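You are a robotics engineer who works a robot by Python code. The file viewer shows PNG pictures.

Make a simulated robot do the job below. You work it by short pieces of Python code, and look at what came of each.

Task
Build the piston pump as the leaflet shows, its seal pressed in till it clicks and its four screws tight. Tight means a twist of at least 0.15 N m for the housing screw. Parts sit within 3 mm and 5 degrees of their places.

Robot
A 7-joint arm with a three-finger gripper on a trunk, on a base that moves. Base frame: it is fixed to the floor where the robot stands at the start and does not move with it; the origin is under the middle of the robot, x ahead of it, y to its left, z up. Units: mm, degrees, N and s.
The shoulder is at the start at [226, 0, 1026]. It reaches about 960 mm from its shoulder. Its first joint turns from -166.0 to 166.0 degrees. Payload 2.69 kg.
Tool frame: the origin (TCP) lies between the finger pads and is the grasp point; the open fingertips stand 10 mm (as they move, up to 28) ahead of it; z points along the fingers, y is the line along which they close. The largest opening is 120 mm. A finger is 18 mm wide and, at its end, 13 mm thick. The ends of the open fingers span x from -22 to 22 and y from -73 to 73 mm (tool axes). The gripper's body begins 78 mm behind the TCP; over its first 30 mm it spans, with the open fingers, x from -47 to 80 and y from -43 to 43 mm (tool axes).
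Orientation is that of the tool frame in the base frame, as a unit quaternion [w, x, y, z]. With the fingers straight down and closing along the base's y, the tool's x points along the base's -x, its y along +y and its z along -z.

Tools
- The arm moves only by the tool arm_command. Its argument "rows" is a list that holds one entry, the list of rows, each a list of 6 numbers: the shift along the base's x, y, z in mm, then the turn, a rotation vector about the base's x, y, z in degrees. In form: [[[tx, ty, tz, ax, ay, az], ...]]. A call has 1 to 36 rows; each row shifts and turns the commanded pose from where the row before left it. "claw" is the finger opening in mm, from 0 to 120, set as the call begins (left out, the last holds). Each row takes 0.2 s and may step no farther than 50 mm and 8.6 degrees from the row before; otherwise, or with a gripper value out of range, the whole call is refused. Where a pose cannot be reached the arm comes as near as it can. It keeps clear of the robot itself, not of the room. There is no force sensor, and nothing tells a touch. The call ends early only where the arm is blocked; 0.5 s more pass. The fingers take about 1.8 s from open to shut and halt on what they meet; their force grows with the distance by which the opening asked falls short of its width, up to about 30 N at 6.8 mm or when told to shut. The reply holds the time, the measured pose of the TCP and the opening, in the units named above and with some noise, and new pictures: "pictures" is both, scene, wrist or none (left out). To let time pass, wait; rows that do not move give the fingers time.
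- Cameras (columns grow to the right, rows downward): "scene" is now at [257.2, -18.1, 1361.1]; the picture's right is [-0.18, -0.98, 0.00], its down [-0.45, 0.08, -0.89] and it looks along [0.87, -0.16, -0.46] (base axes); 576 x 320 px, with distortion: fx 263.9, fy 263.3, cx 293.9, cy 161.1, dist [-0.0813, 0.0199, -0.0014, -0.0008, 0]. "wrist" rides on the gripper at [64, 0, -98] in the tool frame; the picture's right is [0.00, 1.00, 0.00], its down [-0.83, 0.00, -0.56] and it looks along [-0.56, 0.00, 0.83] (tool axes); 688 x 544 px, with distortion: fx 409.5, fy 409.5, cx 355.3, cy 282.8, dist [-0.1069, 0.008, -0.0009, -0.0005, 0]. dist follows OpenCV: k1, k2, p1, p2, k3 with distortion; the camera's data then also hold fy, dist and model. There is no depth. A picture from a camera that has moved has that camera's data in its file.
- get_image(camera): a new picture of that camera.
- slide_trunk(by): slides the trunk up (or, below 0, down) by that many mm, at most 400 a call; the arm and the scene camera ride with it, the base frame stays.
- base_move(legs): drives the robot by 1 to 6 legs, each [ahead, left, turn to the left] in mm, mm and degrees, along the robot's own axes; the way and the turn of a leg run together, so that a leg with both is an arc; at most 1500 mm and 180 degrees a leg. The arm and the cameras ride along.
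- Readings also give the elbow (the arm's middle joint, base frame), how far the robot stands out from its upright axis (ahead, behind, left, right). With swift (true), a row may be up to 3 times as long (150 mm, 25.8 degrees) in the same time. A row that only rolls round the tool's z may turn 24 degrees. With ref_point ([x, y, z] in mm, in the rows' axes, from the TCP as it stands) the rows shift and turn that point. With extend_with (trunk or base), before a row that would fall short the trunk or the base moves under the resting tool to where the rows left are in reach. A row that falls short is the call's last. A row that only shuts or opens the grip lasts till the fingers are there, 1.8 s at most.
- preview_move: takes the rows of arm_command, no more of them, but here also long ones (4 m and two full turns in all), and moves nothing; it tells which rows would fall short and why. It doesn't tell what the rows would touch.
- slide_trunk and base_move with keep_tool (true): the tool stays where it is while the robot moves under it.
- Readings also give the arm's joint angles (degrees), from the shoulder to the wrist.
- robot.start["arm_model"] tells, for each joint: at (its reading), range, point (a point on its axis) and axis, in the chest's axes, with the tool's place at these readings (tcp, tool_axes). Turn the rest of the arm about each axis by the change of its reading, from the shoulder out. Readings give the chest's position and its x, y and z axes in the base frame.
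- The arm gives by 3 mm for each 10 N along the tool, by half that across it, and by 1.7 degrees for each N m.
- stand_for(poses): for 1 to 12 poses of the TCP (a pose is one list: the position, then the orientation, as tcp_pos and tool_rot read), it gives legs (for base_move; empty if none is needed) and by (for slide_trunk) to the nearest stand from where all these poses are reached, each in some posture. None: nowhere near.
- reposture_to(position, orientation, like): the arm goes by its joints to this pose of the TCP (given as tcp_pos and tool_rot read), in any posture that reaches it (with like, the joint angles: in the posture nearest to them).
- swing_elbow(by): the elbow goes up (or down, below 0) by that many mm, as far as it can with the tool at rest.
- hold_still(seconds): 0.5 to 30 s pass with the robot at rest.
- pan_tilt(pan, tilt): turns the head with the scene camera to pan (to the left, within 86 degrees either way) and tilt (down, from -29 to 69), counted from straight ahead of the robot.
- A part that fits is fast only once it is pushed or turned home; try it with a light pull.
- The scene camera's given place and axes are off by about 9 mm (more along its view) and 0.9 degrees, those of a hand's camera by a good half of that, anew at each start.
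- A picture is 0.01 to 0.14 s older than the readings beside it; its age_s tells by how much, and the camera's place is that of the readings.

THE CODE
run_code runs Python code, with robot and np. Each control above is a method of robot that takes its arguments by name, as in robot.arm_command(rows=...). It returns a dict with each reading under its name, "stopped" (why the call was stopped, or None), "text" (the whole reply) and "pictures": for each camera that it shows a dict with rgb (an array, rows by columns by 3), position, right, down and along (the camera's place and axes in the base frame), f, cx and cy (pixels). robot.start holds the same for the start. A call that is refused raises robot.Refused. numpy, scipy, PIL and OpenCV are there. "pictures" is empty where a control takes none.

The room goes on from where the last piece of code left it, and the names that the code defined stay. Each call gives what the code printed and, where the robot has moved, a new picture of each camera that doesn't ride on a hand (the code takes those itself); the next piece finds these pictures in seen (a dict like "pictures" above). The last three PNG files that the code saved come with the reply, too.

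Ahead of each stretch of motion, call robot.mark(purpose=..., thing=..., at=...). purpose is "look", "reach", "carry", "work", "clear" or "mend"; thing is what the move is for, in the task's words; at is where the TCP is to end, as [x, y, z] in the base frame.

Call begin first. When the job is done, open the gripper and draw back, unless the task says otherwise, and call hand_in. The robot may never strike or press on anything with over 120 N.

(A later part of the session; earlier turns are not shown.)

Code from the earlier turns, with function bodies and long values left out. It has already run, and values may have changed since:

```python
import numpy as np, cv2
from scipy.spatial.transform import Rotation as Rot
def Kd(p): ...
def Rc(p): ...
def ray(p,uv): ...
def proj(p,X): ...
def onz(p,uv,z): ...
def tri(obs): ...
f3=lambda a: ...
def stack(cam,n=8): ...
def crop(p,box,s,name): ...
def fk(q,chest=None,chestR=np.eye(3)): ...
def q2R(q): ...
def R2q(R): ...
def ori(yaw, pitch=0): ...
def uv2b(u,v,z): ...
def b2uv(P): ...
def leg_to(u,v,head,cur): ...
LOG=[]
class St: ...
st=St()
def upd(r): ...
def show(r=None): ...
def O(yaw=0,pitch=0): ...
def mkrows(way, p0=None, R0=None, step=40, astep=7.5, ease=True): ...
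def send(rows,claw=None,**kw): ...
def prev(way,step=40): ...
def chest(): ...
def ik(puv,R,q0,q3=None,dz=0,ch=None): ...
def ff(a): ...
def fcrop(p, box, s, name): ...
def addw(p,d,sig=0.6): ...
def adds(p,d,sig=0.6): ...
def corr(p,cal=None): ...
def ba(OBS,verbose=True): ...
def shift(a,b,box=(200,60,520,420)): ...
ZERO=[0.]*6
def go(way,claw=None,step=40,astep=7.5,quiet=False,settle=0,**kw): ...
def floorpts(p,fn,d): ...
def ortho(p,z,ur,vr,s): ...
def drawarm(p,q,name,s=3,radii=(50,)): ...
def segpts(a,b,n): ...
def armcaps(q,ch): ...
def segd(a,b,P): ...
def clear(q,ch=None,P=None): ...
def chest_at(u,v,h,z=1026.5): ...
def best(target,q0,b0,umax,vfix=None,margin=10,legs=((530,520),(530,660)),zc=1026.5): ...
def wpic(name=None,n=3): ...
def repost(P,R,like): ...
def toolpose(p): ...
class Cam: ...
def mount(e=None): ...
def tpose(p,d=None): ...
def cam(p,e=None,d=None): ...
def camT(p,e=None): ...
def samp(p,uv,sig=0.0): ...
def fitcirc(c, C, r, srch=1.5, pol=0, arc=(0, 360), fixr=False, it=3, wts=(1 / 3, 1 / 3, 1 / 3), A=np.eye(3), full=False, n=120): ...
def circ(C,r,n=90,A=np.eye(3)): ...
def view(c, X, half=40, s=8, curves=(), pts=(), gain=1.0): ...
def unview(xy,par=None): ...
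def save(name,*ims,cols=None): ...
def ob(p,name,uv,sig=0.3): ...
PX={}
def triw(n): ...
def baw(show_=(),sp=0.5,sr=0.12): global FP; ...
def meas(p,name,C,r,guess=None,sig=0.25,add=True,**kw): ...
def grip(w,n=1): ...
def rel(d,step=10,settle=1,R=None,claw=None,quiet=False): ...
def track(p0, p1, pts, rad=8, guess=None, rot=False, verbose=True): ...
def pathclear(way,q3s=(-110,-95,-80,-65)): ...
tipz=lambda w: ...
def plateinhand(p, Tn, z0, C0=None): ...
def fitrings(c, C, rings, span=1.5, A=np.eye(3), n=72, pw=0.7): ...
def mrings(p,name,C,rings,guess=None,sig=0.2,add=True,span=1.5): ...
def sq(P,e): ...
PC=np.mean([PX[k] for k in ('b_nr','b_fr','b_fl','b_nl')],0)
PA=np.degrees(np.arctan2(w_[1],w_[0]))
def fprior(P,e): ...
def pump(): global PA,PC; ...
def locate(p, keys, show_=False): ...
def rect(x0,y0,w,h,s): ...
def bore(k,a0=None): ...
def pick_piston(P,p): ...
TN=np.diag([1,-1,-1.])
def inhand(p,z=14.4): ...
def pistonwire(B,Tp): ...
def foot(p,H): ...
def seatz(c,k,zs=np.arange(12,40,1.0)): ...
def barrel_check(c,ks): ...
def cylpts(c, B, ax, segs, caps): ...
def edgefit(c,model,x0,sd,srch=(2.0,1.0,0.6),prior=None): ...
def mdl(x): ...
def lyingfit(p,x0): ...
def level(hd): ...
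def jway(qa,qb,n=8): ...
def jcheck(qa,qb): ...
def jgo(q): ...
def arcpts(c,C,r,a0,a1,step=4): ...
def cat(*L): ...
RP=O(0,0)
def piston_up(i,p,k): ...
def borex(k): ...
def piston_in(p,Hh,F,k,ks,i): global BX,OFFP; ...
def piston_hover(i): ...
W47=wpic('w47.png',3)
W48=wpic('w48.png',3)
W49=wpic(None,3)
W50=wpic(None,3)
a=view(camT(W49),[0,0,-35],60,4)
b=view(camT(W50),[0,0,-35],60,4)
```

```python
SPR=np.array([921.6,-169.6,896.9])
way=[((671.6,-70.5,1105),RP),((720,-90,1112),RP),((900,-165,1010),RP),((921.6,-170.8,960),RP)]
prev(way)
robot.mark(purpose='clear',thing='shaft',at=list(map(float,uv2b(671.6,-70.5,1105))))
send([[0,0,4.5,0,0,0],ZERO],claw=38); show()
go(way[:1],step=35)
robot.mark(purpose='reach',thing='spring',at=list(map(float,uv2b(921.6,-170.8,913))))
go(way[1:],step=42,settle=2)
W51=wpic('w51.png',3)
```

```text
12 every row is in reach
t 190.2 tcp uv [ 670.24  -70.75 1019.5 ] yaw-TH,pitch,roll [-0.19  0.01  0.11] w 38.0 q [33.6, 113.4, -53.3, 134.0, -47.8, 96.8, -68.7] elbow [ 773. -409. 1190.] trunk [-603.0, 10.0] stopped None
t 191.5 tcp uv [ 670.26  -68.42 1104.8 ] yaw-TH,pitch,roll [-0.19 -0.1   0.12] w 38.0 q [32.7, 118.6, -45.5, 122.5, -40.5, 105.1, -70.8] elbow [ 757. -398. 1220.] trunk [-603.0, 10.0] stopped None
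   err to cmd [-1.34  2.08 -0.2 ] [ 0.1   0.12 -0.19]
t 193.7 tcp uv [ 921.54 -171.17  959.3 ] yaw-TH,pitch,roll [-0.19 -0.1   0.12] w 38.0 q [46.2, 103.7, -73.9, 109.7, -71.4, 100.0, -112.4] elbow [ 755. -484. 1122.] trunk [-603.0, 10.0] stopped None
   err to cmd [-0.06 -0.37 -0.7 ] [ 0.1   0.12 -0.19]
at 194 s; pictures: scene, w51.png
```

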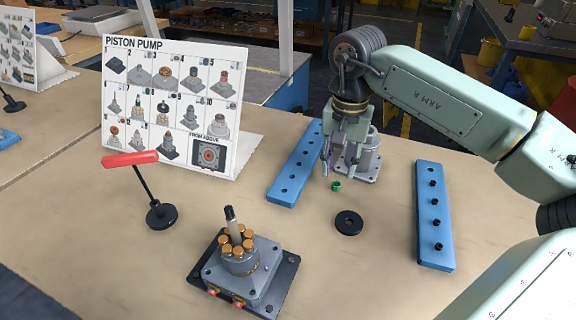

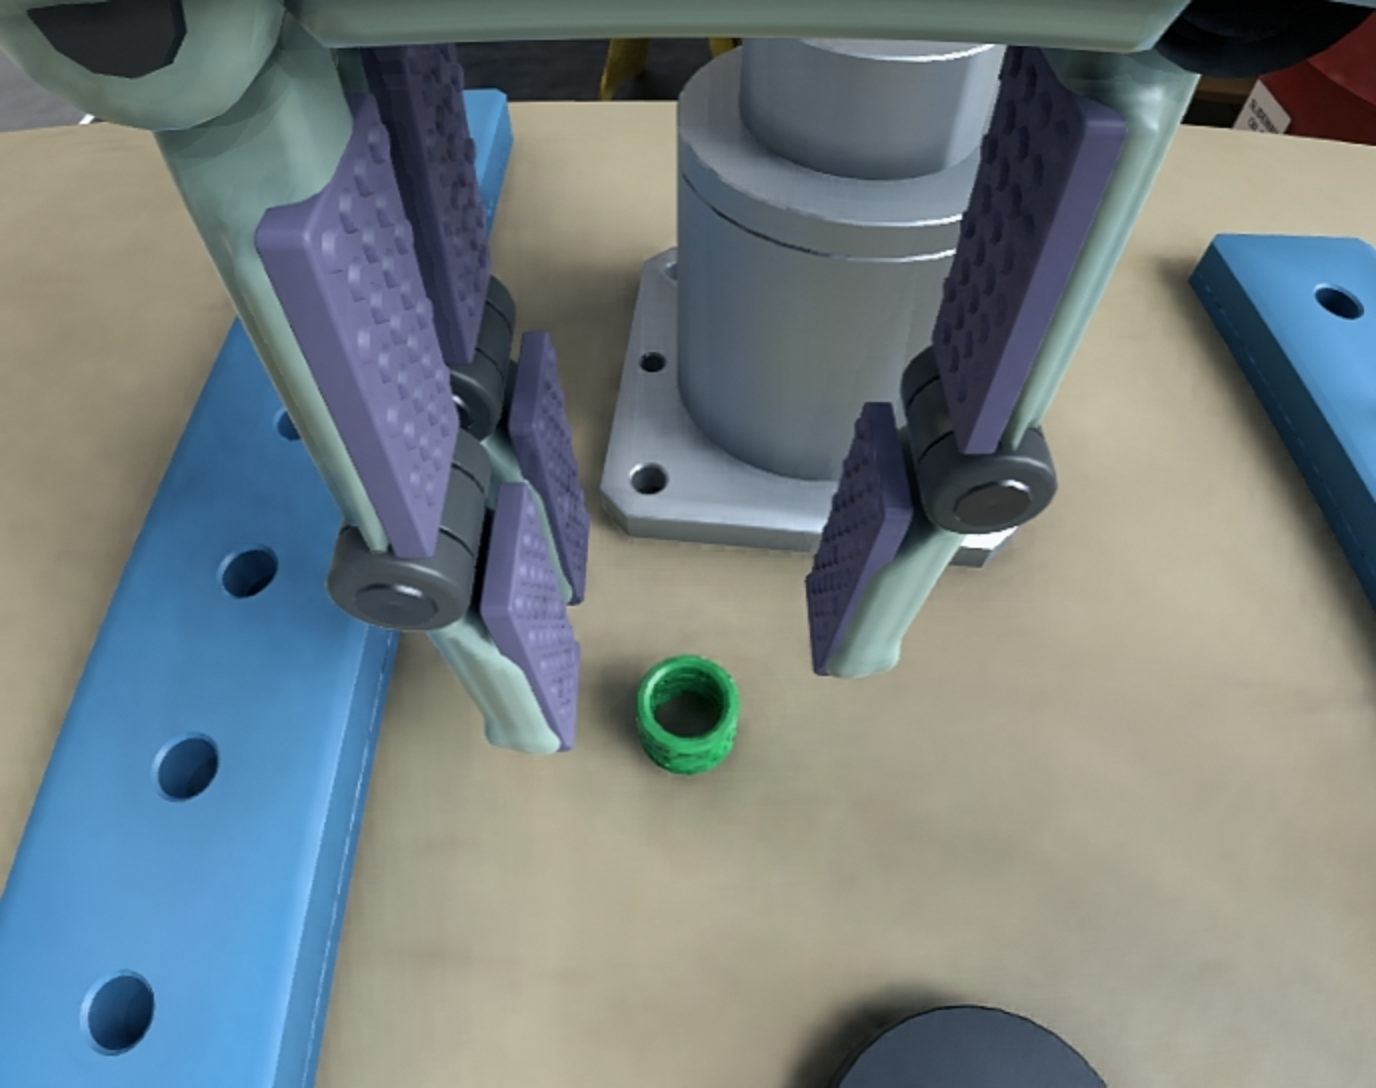

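```python
c=cam(W51); t,R=tpose(W51); print('tool',t,'tool-cmd',t-b2uv(st.cp))
C1,r1,q1=fitcirc(c,SPR,7.6,1.5); print('inner',C1,r1,q1)
C2,r2,q2=fitcirc(c,SPR,10.3,1.5,arc=(-80,80)); print('outer far',C2,r2,q2)
C3,r3,q3_=fitcirc(c,[SPR[0],SPR[1],881],10.3,1.5,arc=(110,250)); print('bottom near',C3,r3,q3_)
a=view(c,SPR-[0,0,5],45,8,[circ(C1,r1),circ(C1,10.4),circ([C1[0],C1[1],881],10.4)]); b=view(c,SPR-[0,0,5],45,8,gain=1.4)
save('a.png',a,b)
for nm,px in (('nl',(649,479)),('l',(652,362))):
    print(nm,c.on(ff(px),889.1))
```

```text
tool [ 921.41 -170.94  960.32] tool-cmd [-0.19 -0.14  0.32]
inner [ 921.11 -169.94  896.9 ] 7.768810372688326 0.06347720461634054
outer far [ 921.61 -169.82  896.9 ] 10.054583656442917 0.09621255724430355
bottom near [ 921.55 -169.91  881.  ] 10.924264167241008 0.028976876592905213
nl [ 983.79 -160.71  889.1 ]
l [1025.3  -160.77  889.1 ]
at 194 s; pictures: a.png
```

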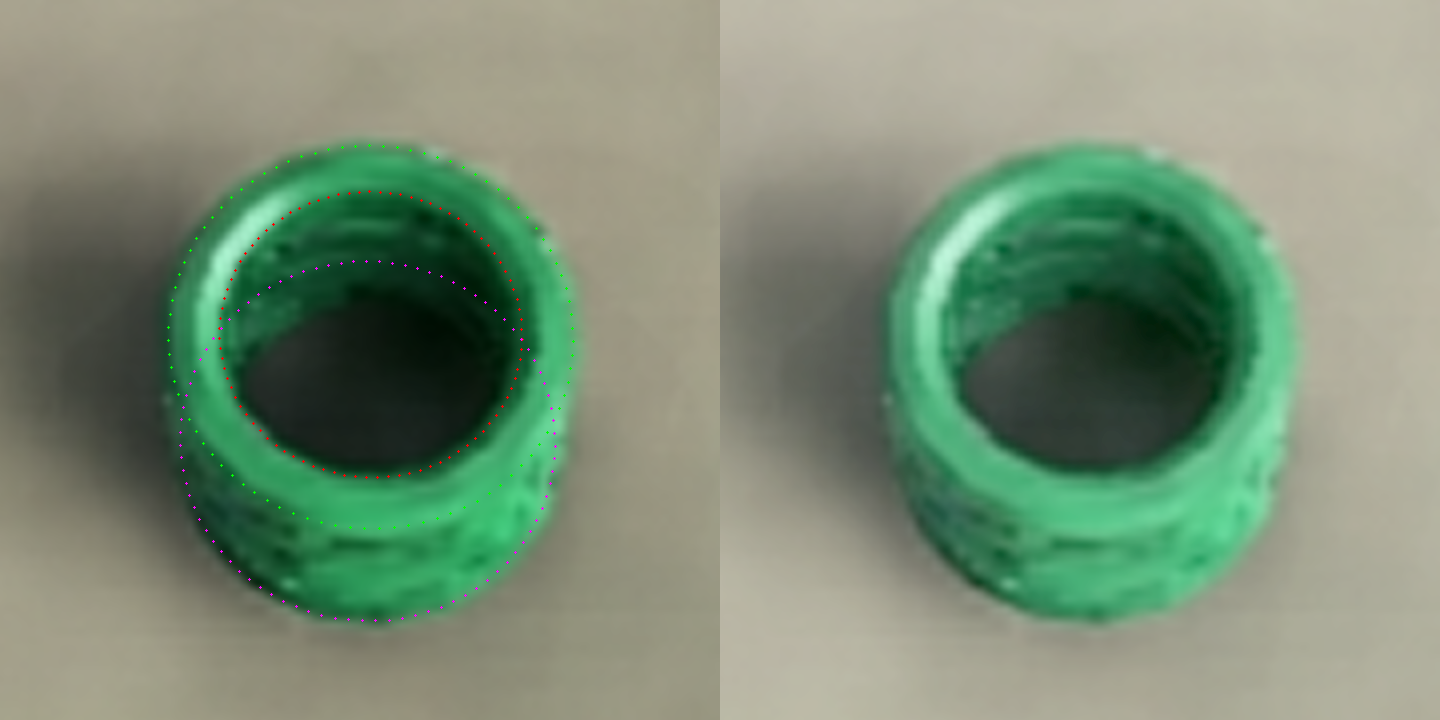

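```python
c=cam(W48)
Rp=Rot.from_euler('z',PA,degrees=True).as_matrix()
DL=PC+Rp@[0,45,0]; DR=PC+Rp@[0,-45,0]
ims=[view(c,D_+[0,0,5],22,12,[circ(D_,3,40),circ(D_+[0,0,8],3,40)],gain=1.3) for D_ in (DL,DR)]
c=cam(W51); HL=np.array([1025.3,-160.77,889.1])
ims.append(view(c,HL,22,12,[circ(HL,3.5,40)],gain=1.3))
save('a.png',*ims)
for i,p in enumerate(LOG):
    try:
        c=cam(p); uvp=c.proj(PX['hh_r']); d=np.linalg.norm(c.t-PX['hh_r'])
        if 20<uvp[0]<670 and 20<uvp[1]<520 and d<400: print(i,uvp,d)
    except Exception as e: pass
```

```text
6 [546.08  46.43] 270.3085146815498
7 [606.03  35.55] 188.22724837337256
8 [669.79  47.56] 158.00105537476824
46 [ 35.83 289.12] 291.24395102474557
47 [ 31.72 287.14] 291.95113384508323
72 [535.02  89.75] 313.3316851409054
73 [606.59 101.07] 237.6245076978296
74 [580.6   91.97] 259.91592749513035
82 [201.51 350.27] 244.64442910215053
at 194 s; pictures: a.png
```

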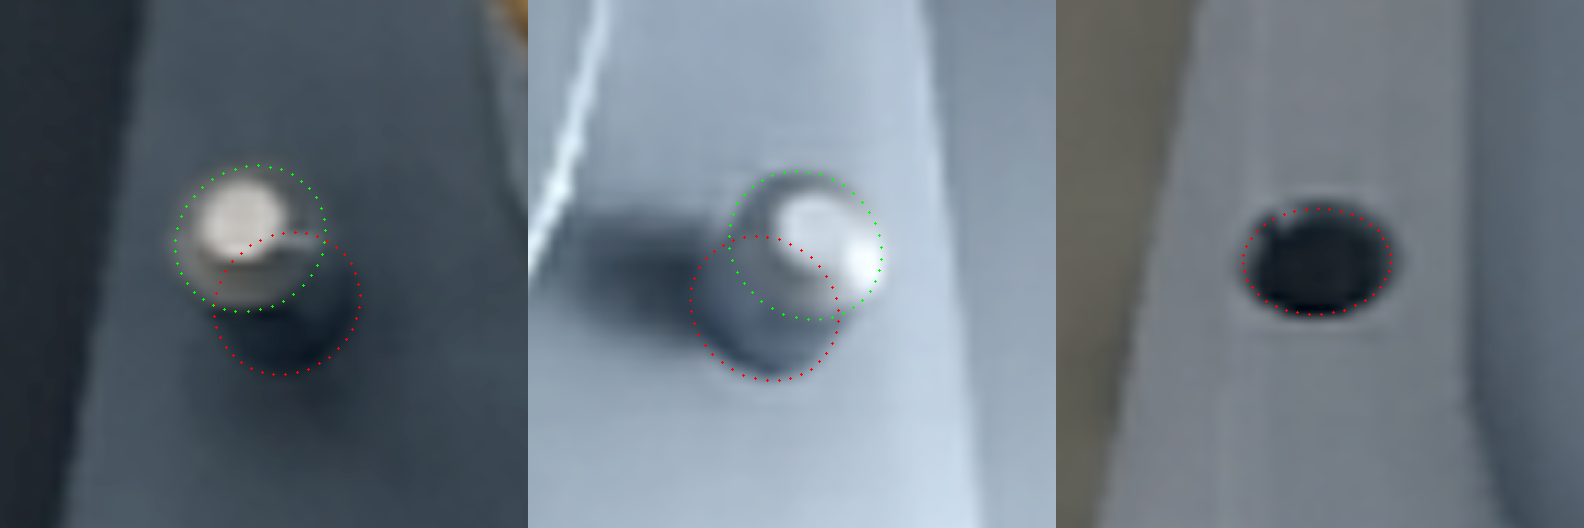

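```python
go([((921.4,-170.6,912.2),RP)],step=22,settle=1)
grip(15.5,2)
W52=wpic('w52.png',3)
```

```text
t 194.9 tcp uv [ 921.87 -168.28  911.8 ] yaw-TH,pitch,roll [-0.19 -0.1   0.12] w 38.0 q [46.6, 100.3, -78.4, 112.8, -75.9, 96.5, -111.4] elbow [ 757. -489. 1098.] trunk [-603.0, 10.0] stopped None
   err to cmd [ 0.47  2.32 -0.4 ] [ 0.1   0.12 -0.19]
grip 21.1 t 196.4 err [ 0.57  2.3  -0.6 ]
at 196 s; pictures: scene, w52.png
```

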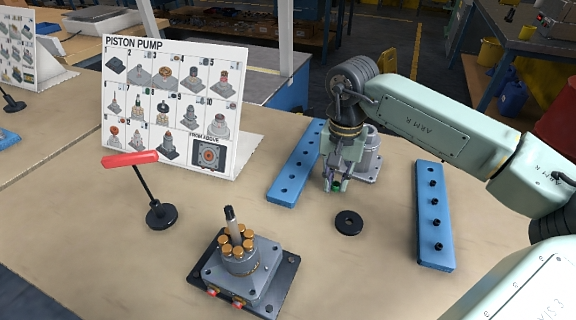

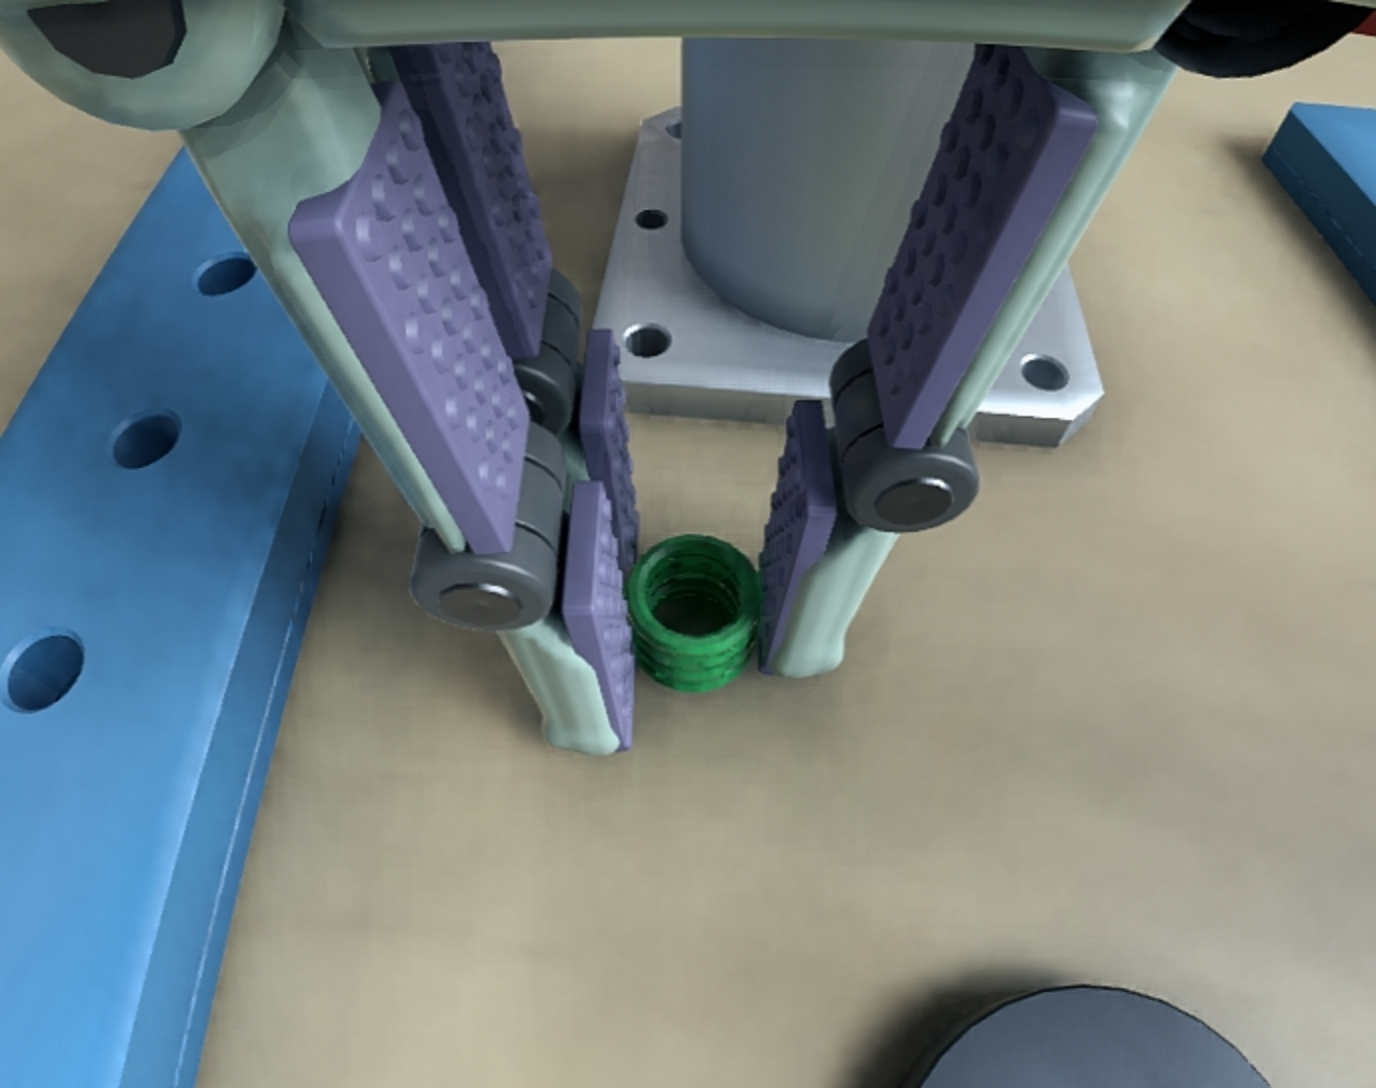

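```python
ct=camT(W52)
SP0,r_,q_=fitcirc(ct,[0,0.6,15.2],7.7,1.5,A=TN); print('spring top in tool',SP0,r_,q_)
robot.mark(purpose='carry',thing='spring',at=list(map(float,uv2b(671.6,-70.4,1021))))
go([((921.4,-170.6,935),RP)],step=12,quiet=True); print('w',st.w)
if st.w>19.5:
    go([((900,-162,1010),RP),((730,-92,1116),RP),((671.6,-70.4,1112),RP),((671.6,-70.4,1103),RP)],step=42,settle=2)
W53=wpic('w53.png',4)
ct=camT(W53)
SP1,r_,q_=fitcirc(ct,SP0,7.7,1.0,A=TN); print('spring top in tool',SP1,r_,q_)
```

```text
spring top in tool [ 0.85  0.62 15.2 ] 7.654690105330162 0.09630881111678478
w 21.1
t 200.1 tcp uv [ 670.73  -69.73 1103.  ] yaw-TH,pitch,roll [-0.19 -0.1   0.12] w 21.1 q [33.7, 119.1, -45.8, 122.9, -40.3, 104.3, -71.6] elbow [ 759. -401. 1224.] trunk [-603.0, 10.0] stopped None
   err to cmd [-0.87  0.67  0.  ] [ 0.1   0.12 -0.19]
spring top in tool [ 0.9   0.64 15.2 ] 7.600000337900956 0.080218158978145
at 200 s; pictures: scene, w53.png
```

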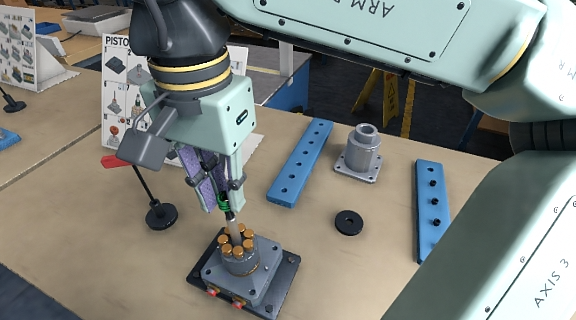

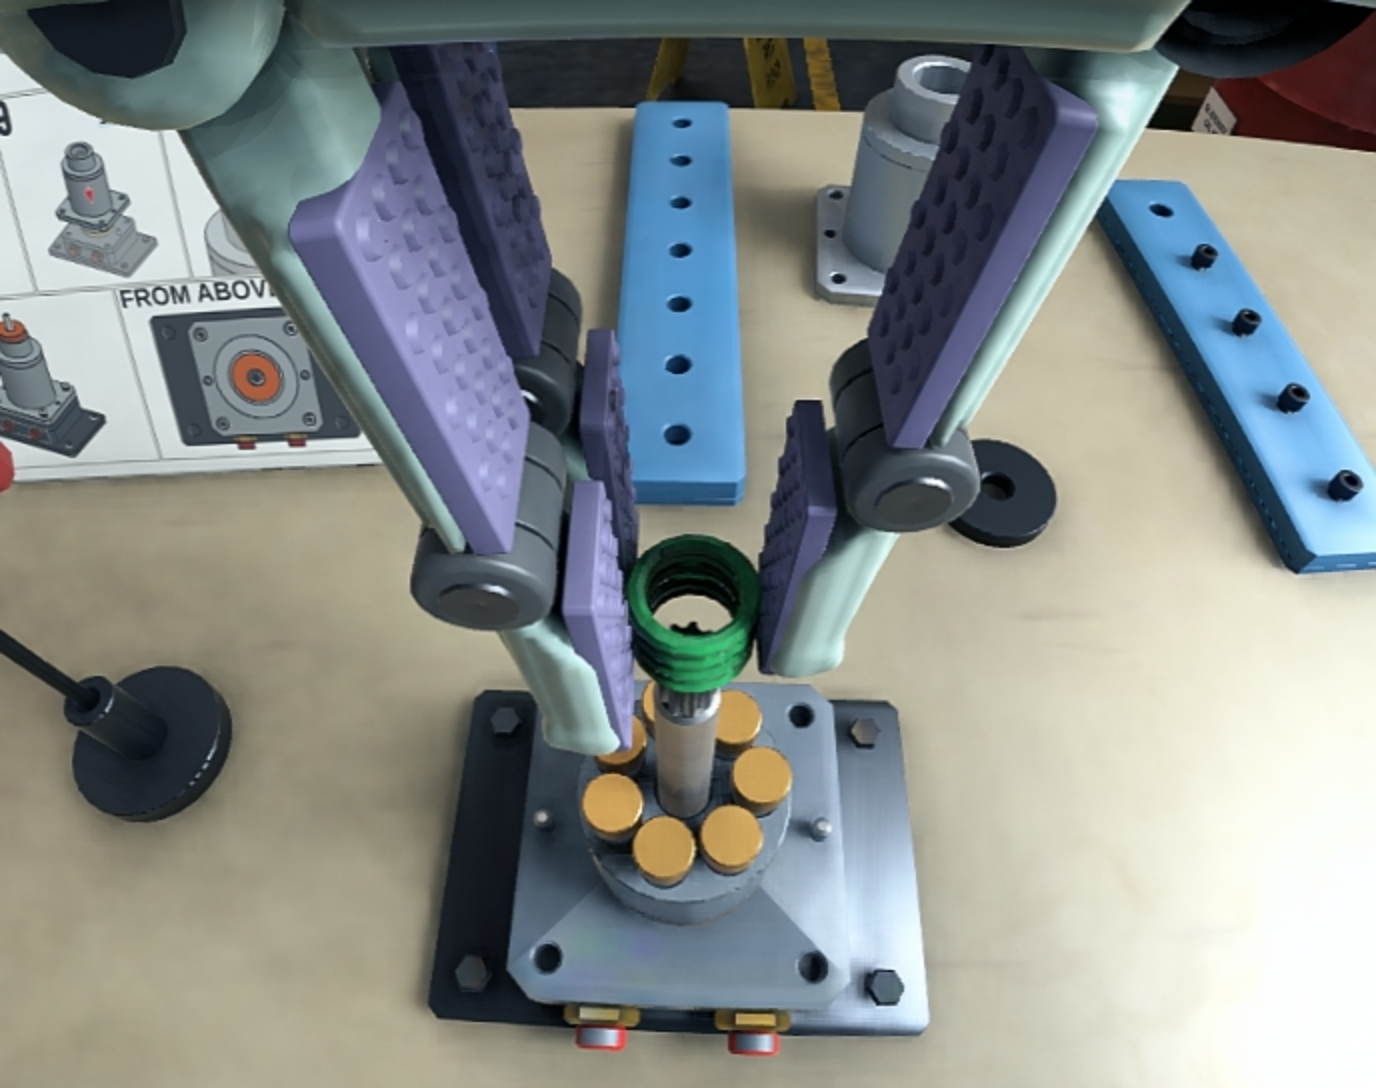

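```python
locate(W53,['b_nr','b_nl']); c=cam(W53); t,R=tpose(W53)
ax=np.array([0,0,1.])
def mdl(x):
    B=np.array([PC[0]+x[0],PC[1]+x[1],1039.0]); a=np.array([x[2],x[3],1.]); a/=np.linalg.norm(a)
    return cylpts(c,B,a,[(-40,-1,7.0)],[(0,7.0,1)])
x,q_=edgefit(c,mdl,[0,0,0,0],[2,2,.003,.01]); print('shaft',x,q_)
SB=t+R@(SP1+[0,0,17.2]); print('spring bottom',SB,'minus PC',SB-PC)
a=view(c,[PC[0],PC[1],1050],60,7,[circ([PC[0],PC[1],1039],7),circ([PC[0],PC[1],1061],6),circ(SB,10.6),circ([PC[0],PC[1],971],7)],gain=1.3); b=view(c,[PC[0],PC[1],1050],60,7,gain=1.3)
save('a.png',a,b)
```

```text
locate [-0.05  0.83 -2.35  0.02 -0.01  0.05] res px 0.11413272896760418 tool-cmd [-0.74  0.48 -2.7 ]
shaft [0.23 0.02 0.   0.  ] 0.0817968361635932
spring bottom [ 669.94  -69.25 1067.9 ] minus PC [ -1.52  -0.49 146.88]
at 200 s; pictures: a.png
```

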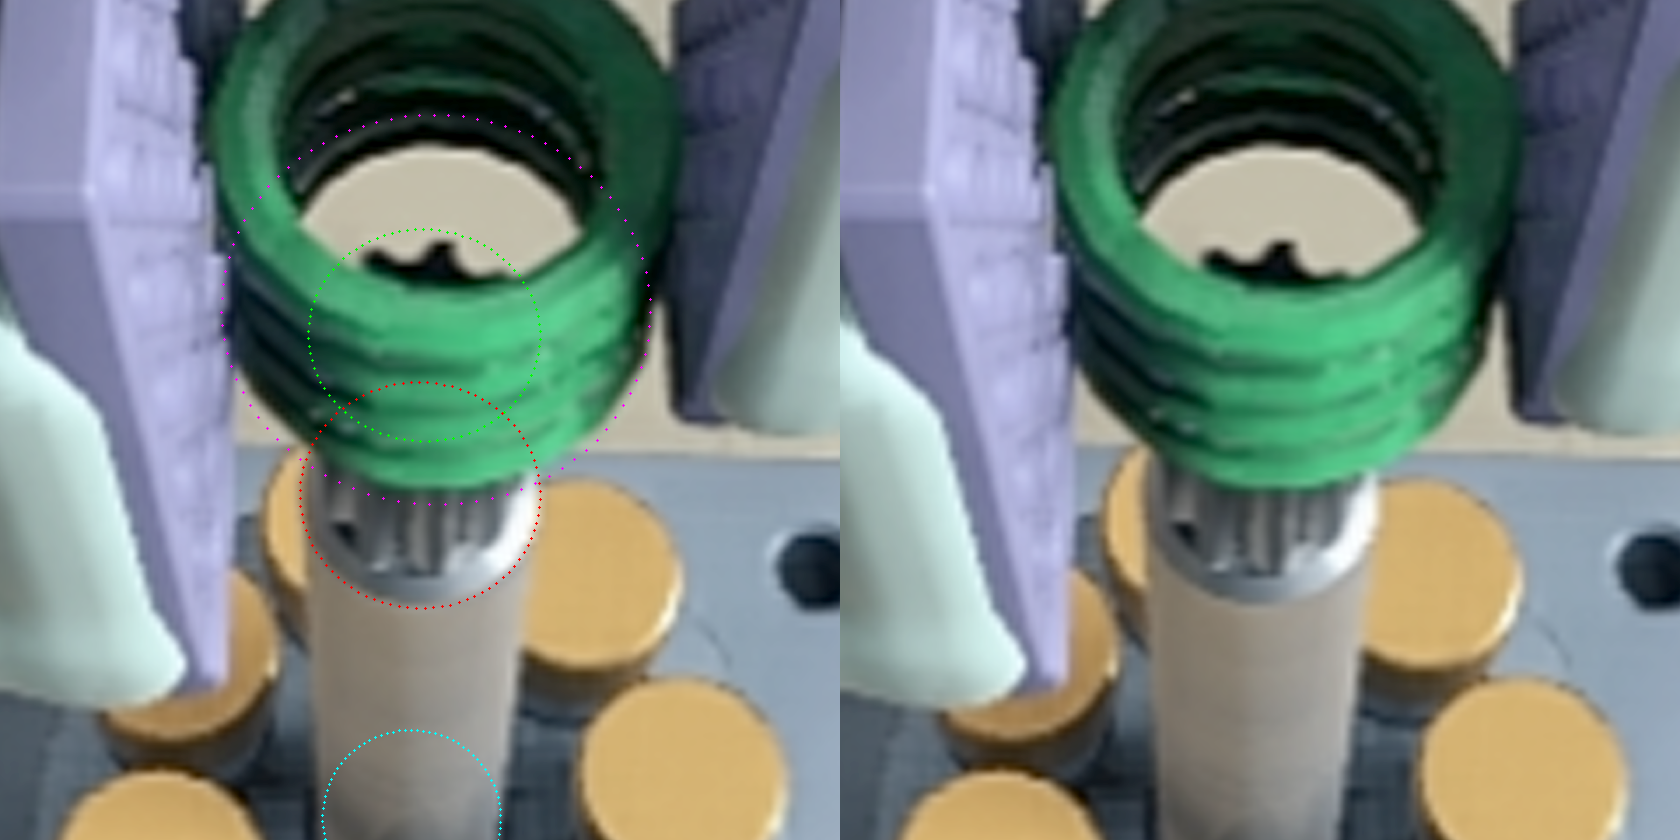

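```python
P=b2uv(st.cp)
go([(P+[1.0,0.5,-4],RP),(P+[1.0,0.5,-22],RP)],step=8,settle=2)
W54=wpic('w54.png',3); locate(W54,['b_nr','b_nl']); c=cam(W54); t,R=tpose(W54)
ct=camT(W54); SP2,r_,q_=fitcirc(ct,SP1,7.6,0.8,A=TN); print('spring top in tool',SP2,r_,q_)
SB=t+R@(SP2+[0,0,17.2]); print('spring bottom',SB,'minus PC',SB-PC)
save('a.png',view(c,[PC[0],PC[1],1055],50,8,gain=1.4))
```

```text
t 201.4 tcp uv [ 671.15  -70.21 1081.3 ] yaw-TH,pitch,roll [-0.19 -0.1   0.12] w 21.1 q [33.8, 117.6, -47.7, 125.9, -42.1, 102.2, -71.1] elbow [ 759. -406. 1214.] trunk [-603.0, 10.0] stopped None
   err to cmd [-1.45 -0.31  0.3 ] [ 0.1   0.12 -0.19]
locate [ 0.18  0.17 -1.09  0.   -0.01 -0.04] res px 0.04519567513676748 tool-cmd [-0.61  0.03 -1.27]
spring top in tool [ 0.76  0.55 15.2 ] 7.701083004866119 0.03232357362987827
spring bottom [ 671.21  -69.29 1047.33] minus PC [ -0.26  -0.54 126.31]
at 201 s; pictures: scene, w54.png, a.png
```

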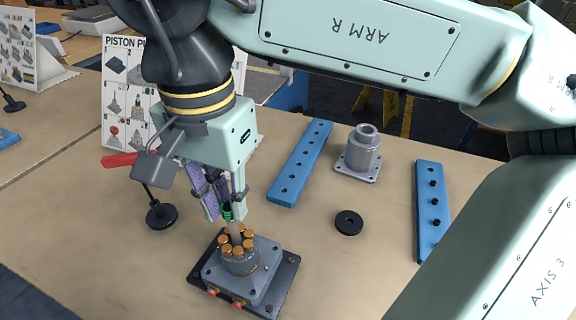

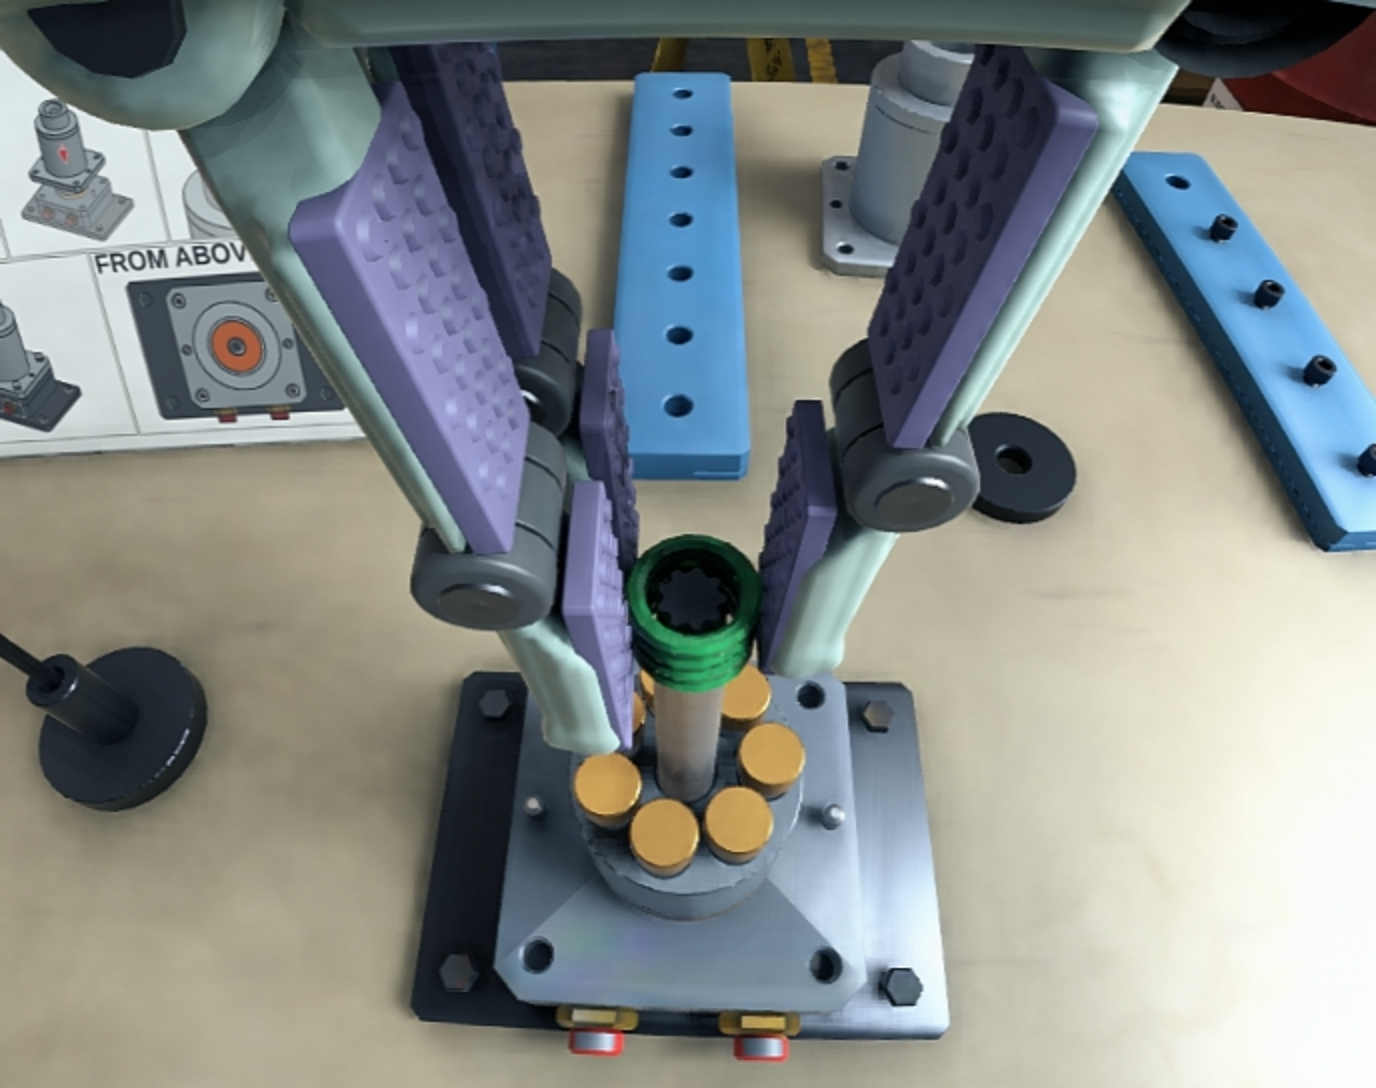

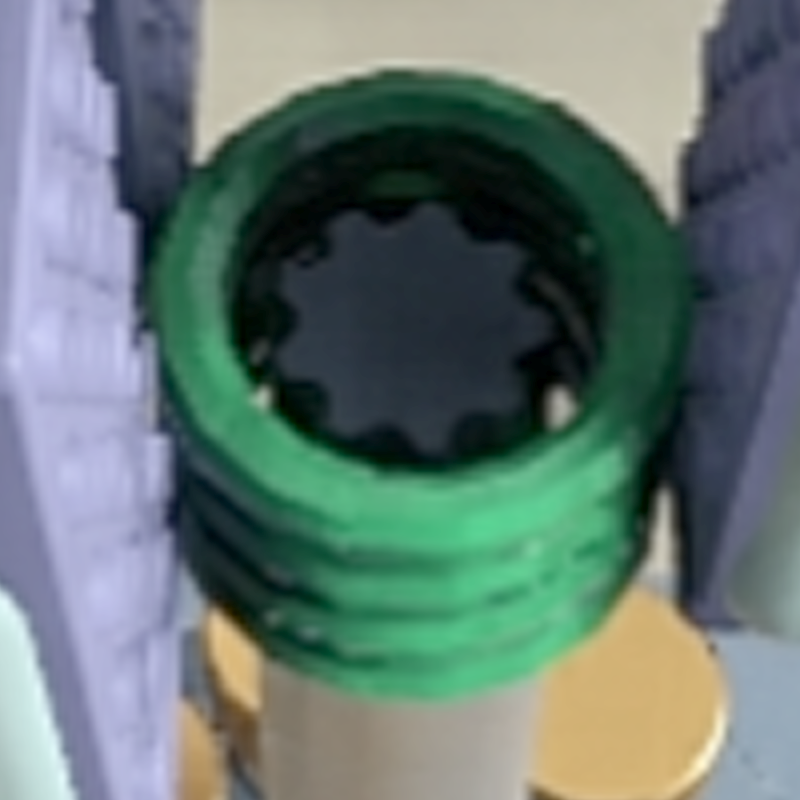

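```python
P=b2uv(st.cp)
go([(P+[0.1,0.35,-14],RP)],step=7,quiet=True)
go([((P[0]+0.1,P[1]+0.35,1021.5),RP)],step=14,settle=2)
W55=wpic('w55.png',3); locate(W55,['b_nr','b_nl']); c=cam(W55); t,R=tpose(W55); print(t)
```

```text
t 204.1 tcp uv [ 672.03  -68.74 1021.  ] yaw-TH,pitch,roll [-0.19 -0.1   0.12] w 21.1 q [33.9, 114.0, -53.5, 133.5, -47.7, 96.5, -69.3] elbow [ 771. -413. 1191.] trunk [-603.0, 10.0] stopped None
   err to cmd [-0.67  0.81 -0.5 ] [ 0.1   0.12 -0.19]
locate [ 0.07  0.08 -0.15  0.   -0.   -0.04] res px 0.012504527741242555 tool-cmd [-0.63  0.17 -0.17]
[ 672.07  -69.38 1021.33]
at 204 s; pictures: scene, w55.png
```

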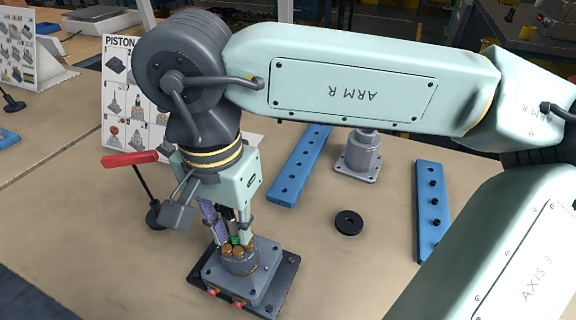

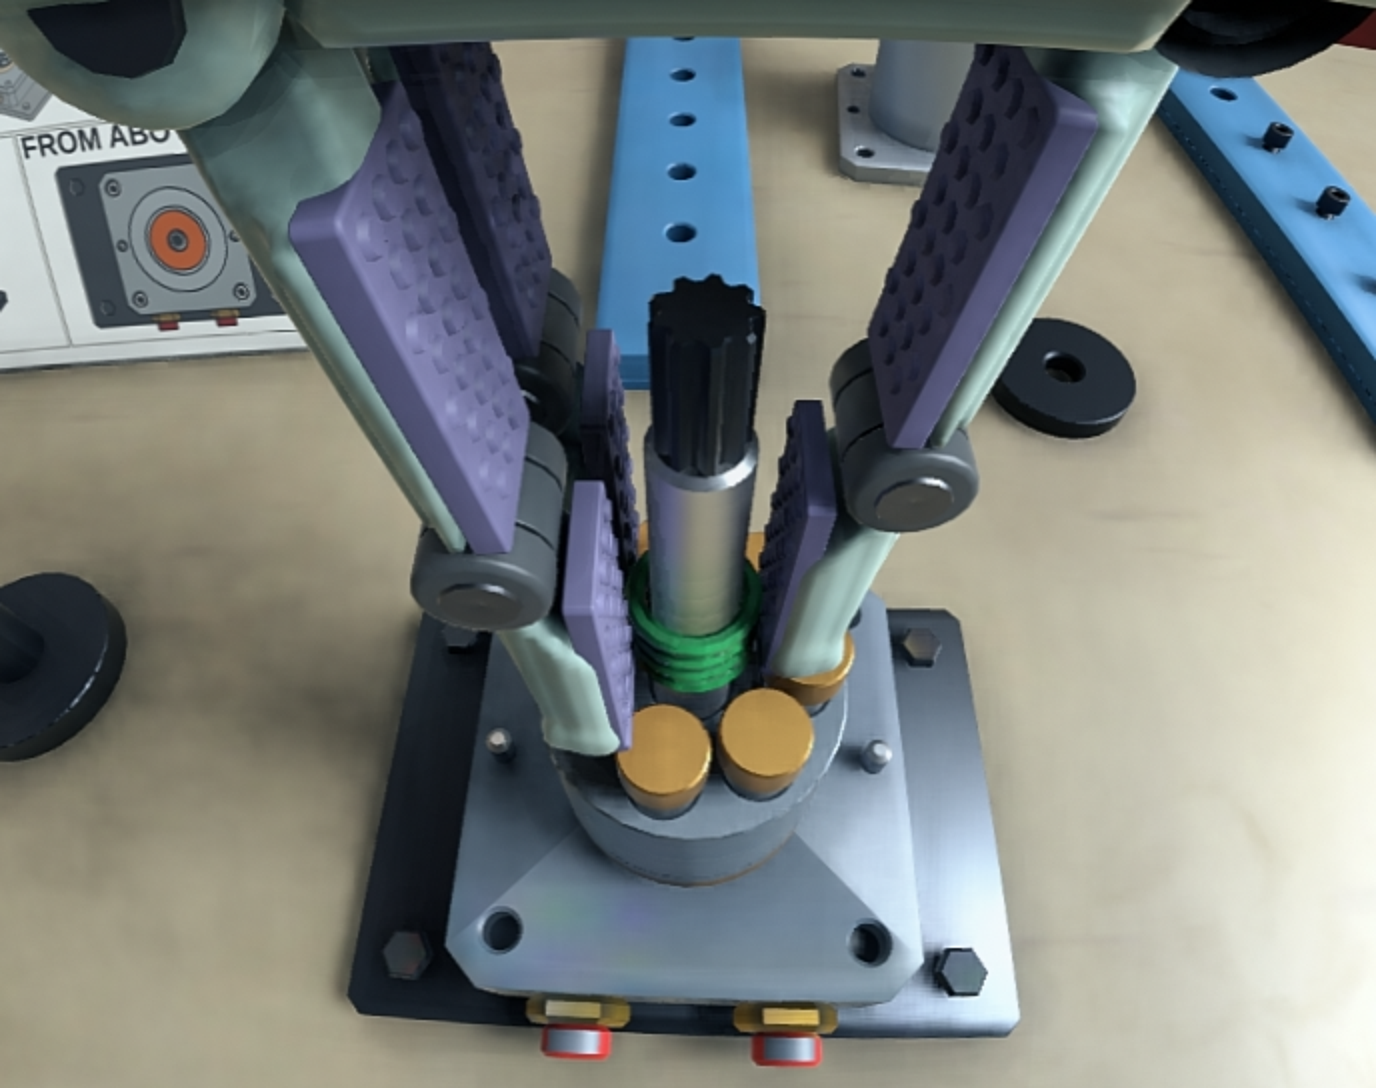

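```python
robot.mark(purpose='clear',thing='spring',at=list(map(float,uv2b(672,-69.5,1105))))
send([ZERO,ZERO,[0,0,6,0,0,0],[0,0,10,0,0,0]],claw=76); show()
W56=wpic('w56.png',3); locate(W56,['b_nr','b_nl']); c=cam(W56)
save('a.png',view(c,[PC[0],PC[1],985],60,7,[circ([PC[0],PC[1],988],10.6),circ([PC[0],PC[1],988],7.6)],gain=1.4))
```

```text
t 206.2 tcp uv [ 672.36  -69.72 1036.3 ] yaw-TH,pitch,roll [-0.19 -0.1   0.12] w 76.1 q [34.3, 115.4, -51.8, 131.5, -45.8, 97.8, -70.2] elbow [ 764. -408. 1198.] trunk [-603.0, 10.0] stopped None
locate [-0.07 -0.17 -0.13 -0.    0.   -0.06] res px 0.020922129724368688 tool-cmd [-0.51 -0.15 -1.08]
at 206 s; pictures: scene, w56.png, a.png
```

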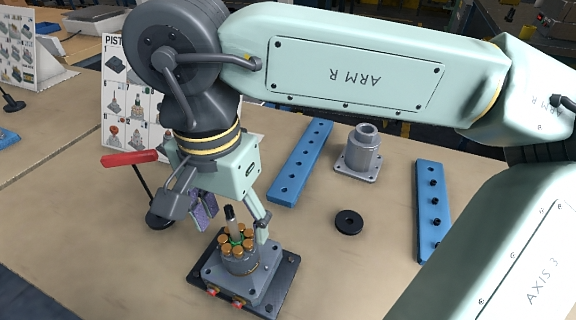

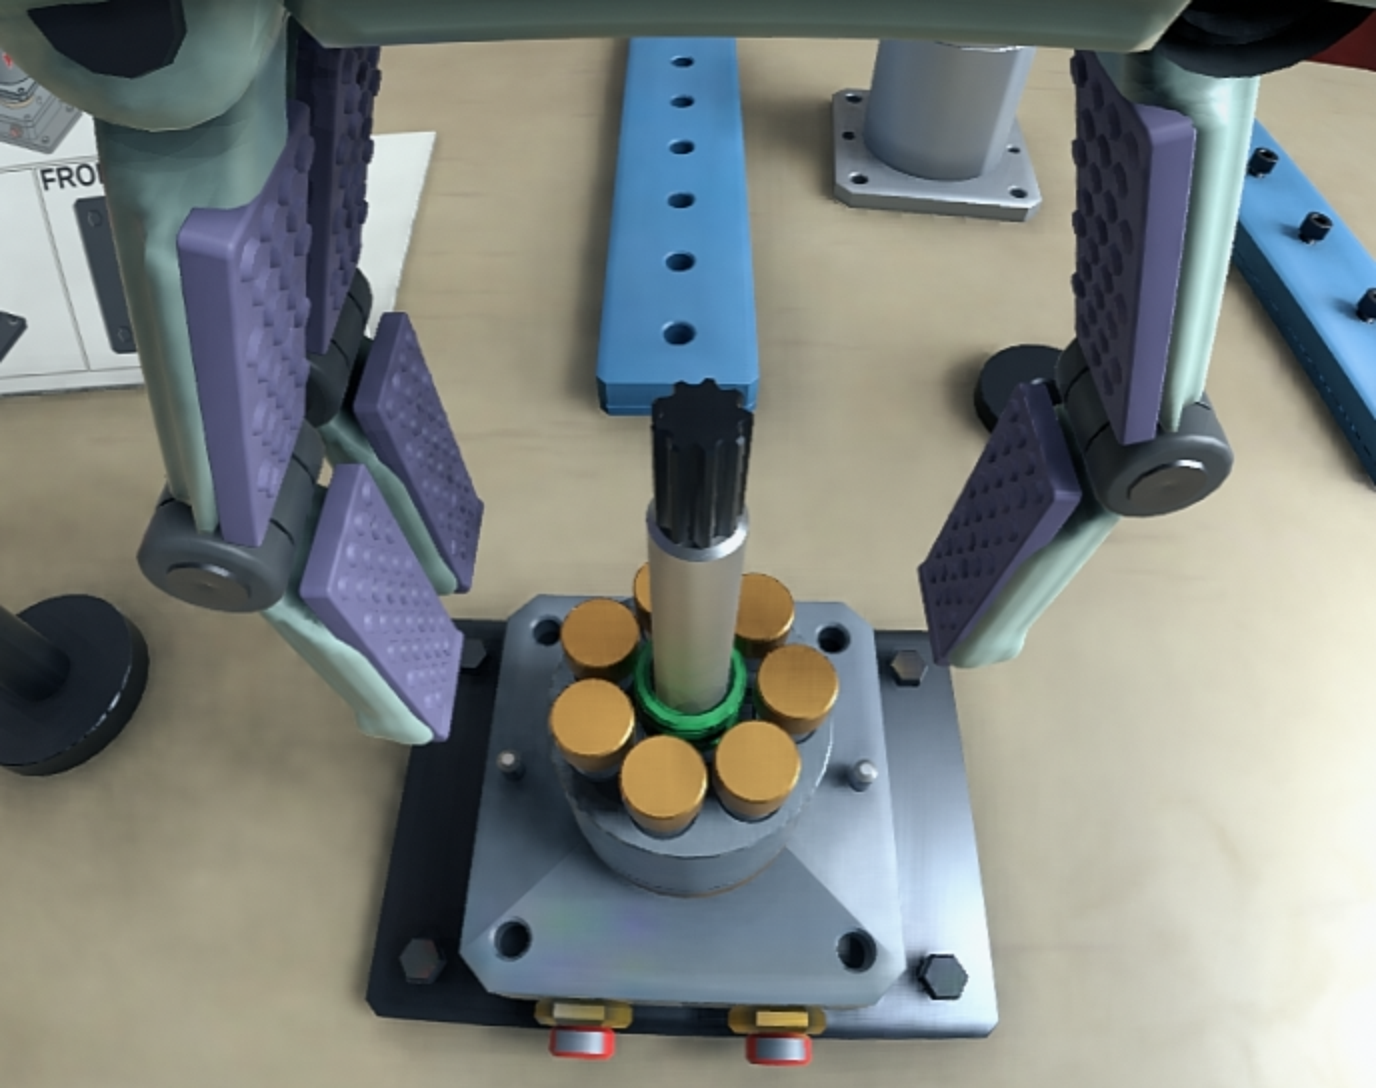

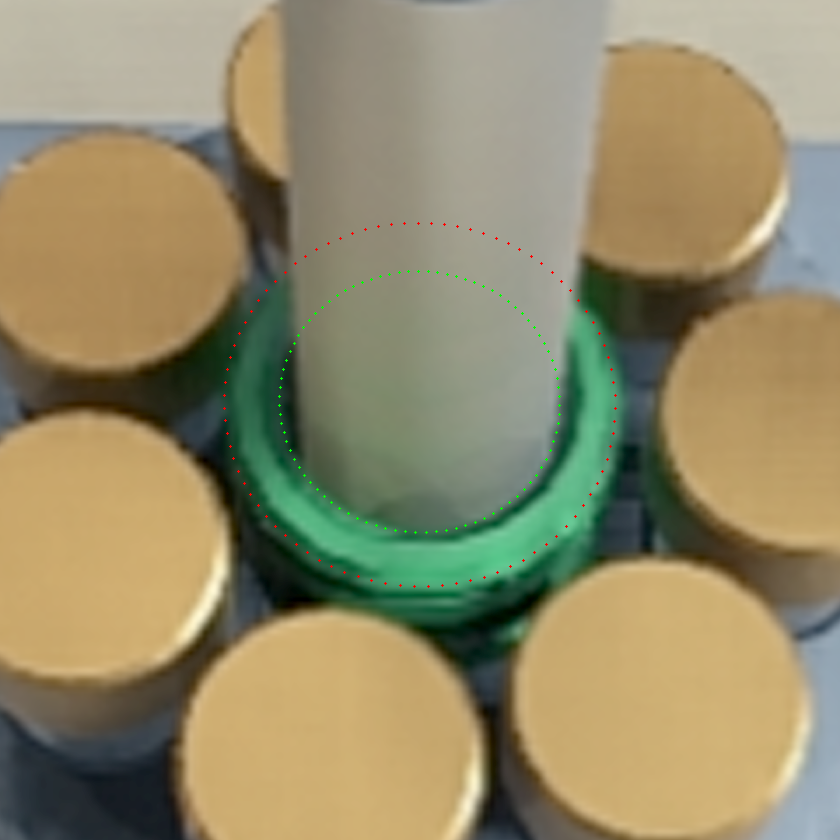

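```python
SW=np.array([835.9,-219.0,889.7])
way=[((700,-71,1062),RP),((745,-95,1062),RP),((825,-205,995),RP),((835.9,-219.8,952),RP)]
prev(way+[((835.9,-219.8,908),RP)])
robot.mark(purpose='reach',thing='thrust plate',at=list(map(float,uv2b(835.9,-219.8,909))))
go(way,step=40,settle=2)
W57=wpic('w57.png',3)
c=cam(W57); t,R=tpose(W57); print('tool',t,'tool-cmd',t-b2uv(st.cp))
C1,r1,q1=fitcirc(c,SW,28.7,2.0,arc=(-100,100)); print('outer',C1,r1,q1)
C2,r2,q2=fitcirc(c,SW,8,2.0); print('hole',C2,r2,q2)
save('a.png',view(c,SW,85,5,[circ(C1,r1),circ(C2,r2),circ([C1[0],C1[1],879.7],r1)],gain=1.8),view(c,SW,85,5,gain=2.2))
```

```text
10 every row is in reach
t 208.7 tcp uv [ 835.   -218.93  950.5 ] yaw-TH,pitch,roll [-0.19 -0.1   0.12] w 76.1 q [60.6, 102.4, -68.3, 127.4, -66.8, 99.0, -108.5] elbow [ 687. -544. 1116.] trunk [-603.0, 10.0] stopped None
   err to cmd [-0.9   0.87 -1.5 ] [ 0.1   0.12 -0.19]
tool [ 835.06 -219.79  950.86] tool-cmd [-0.84  0.01 -1.14]
outer [ 835.51 -219.37  889.7 ] 28.642191084445543 0.04243154963879055
hole [ 835.37 -220.12  889.7 ] 7.856784587220901 0.11128525868002814
at 209 s; pictures: scene, w57.png, a.png
```

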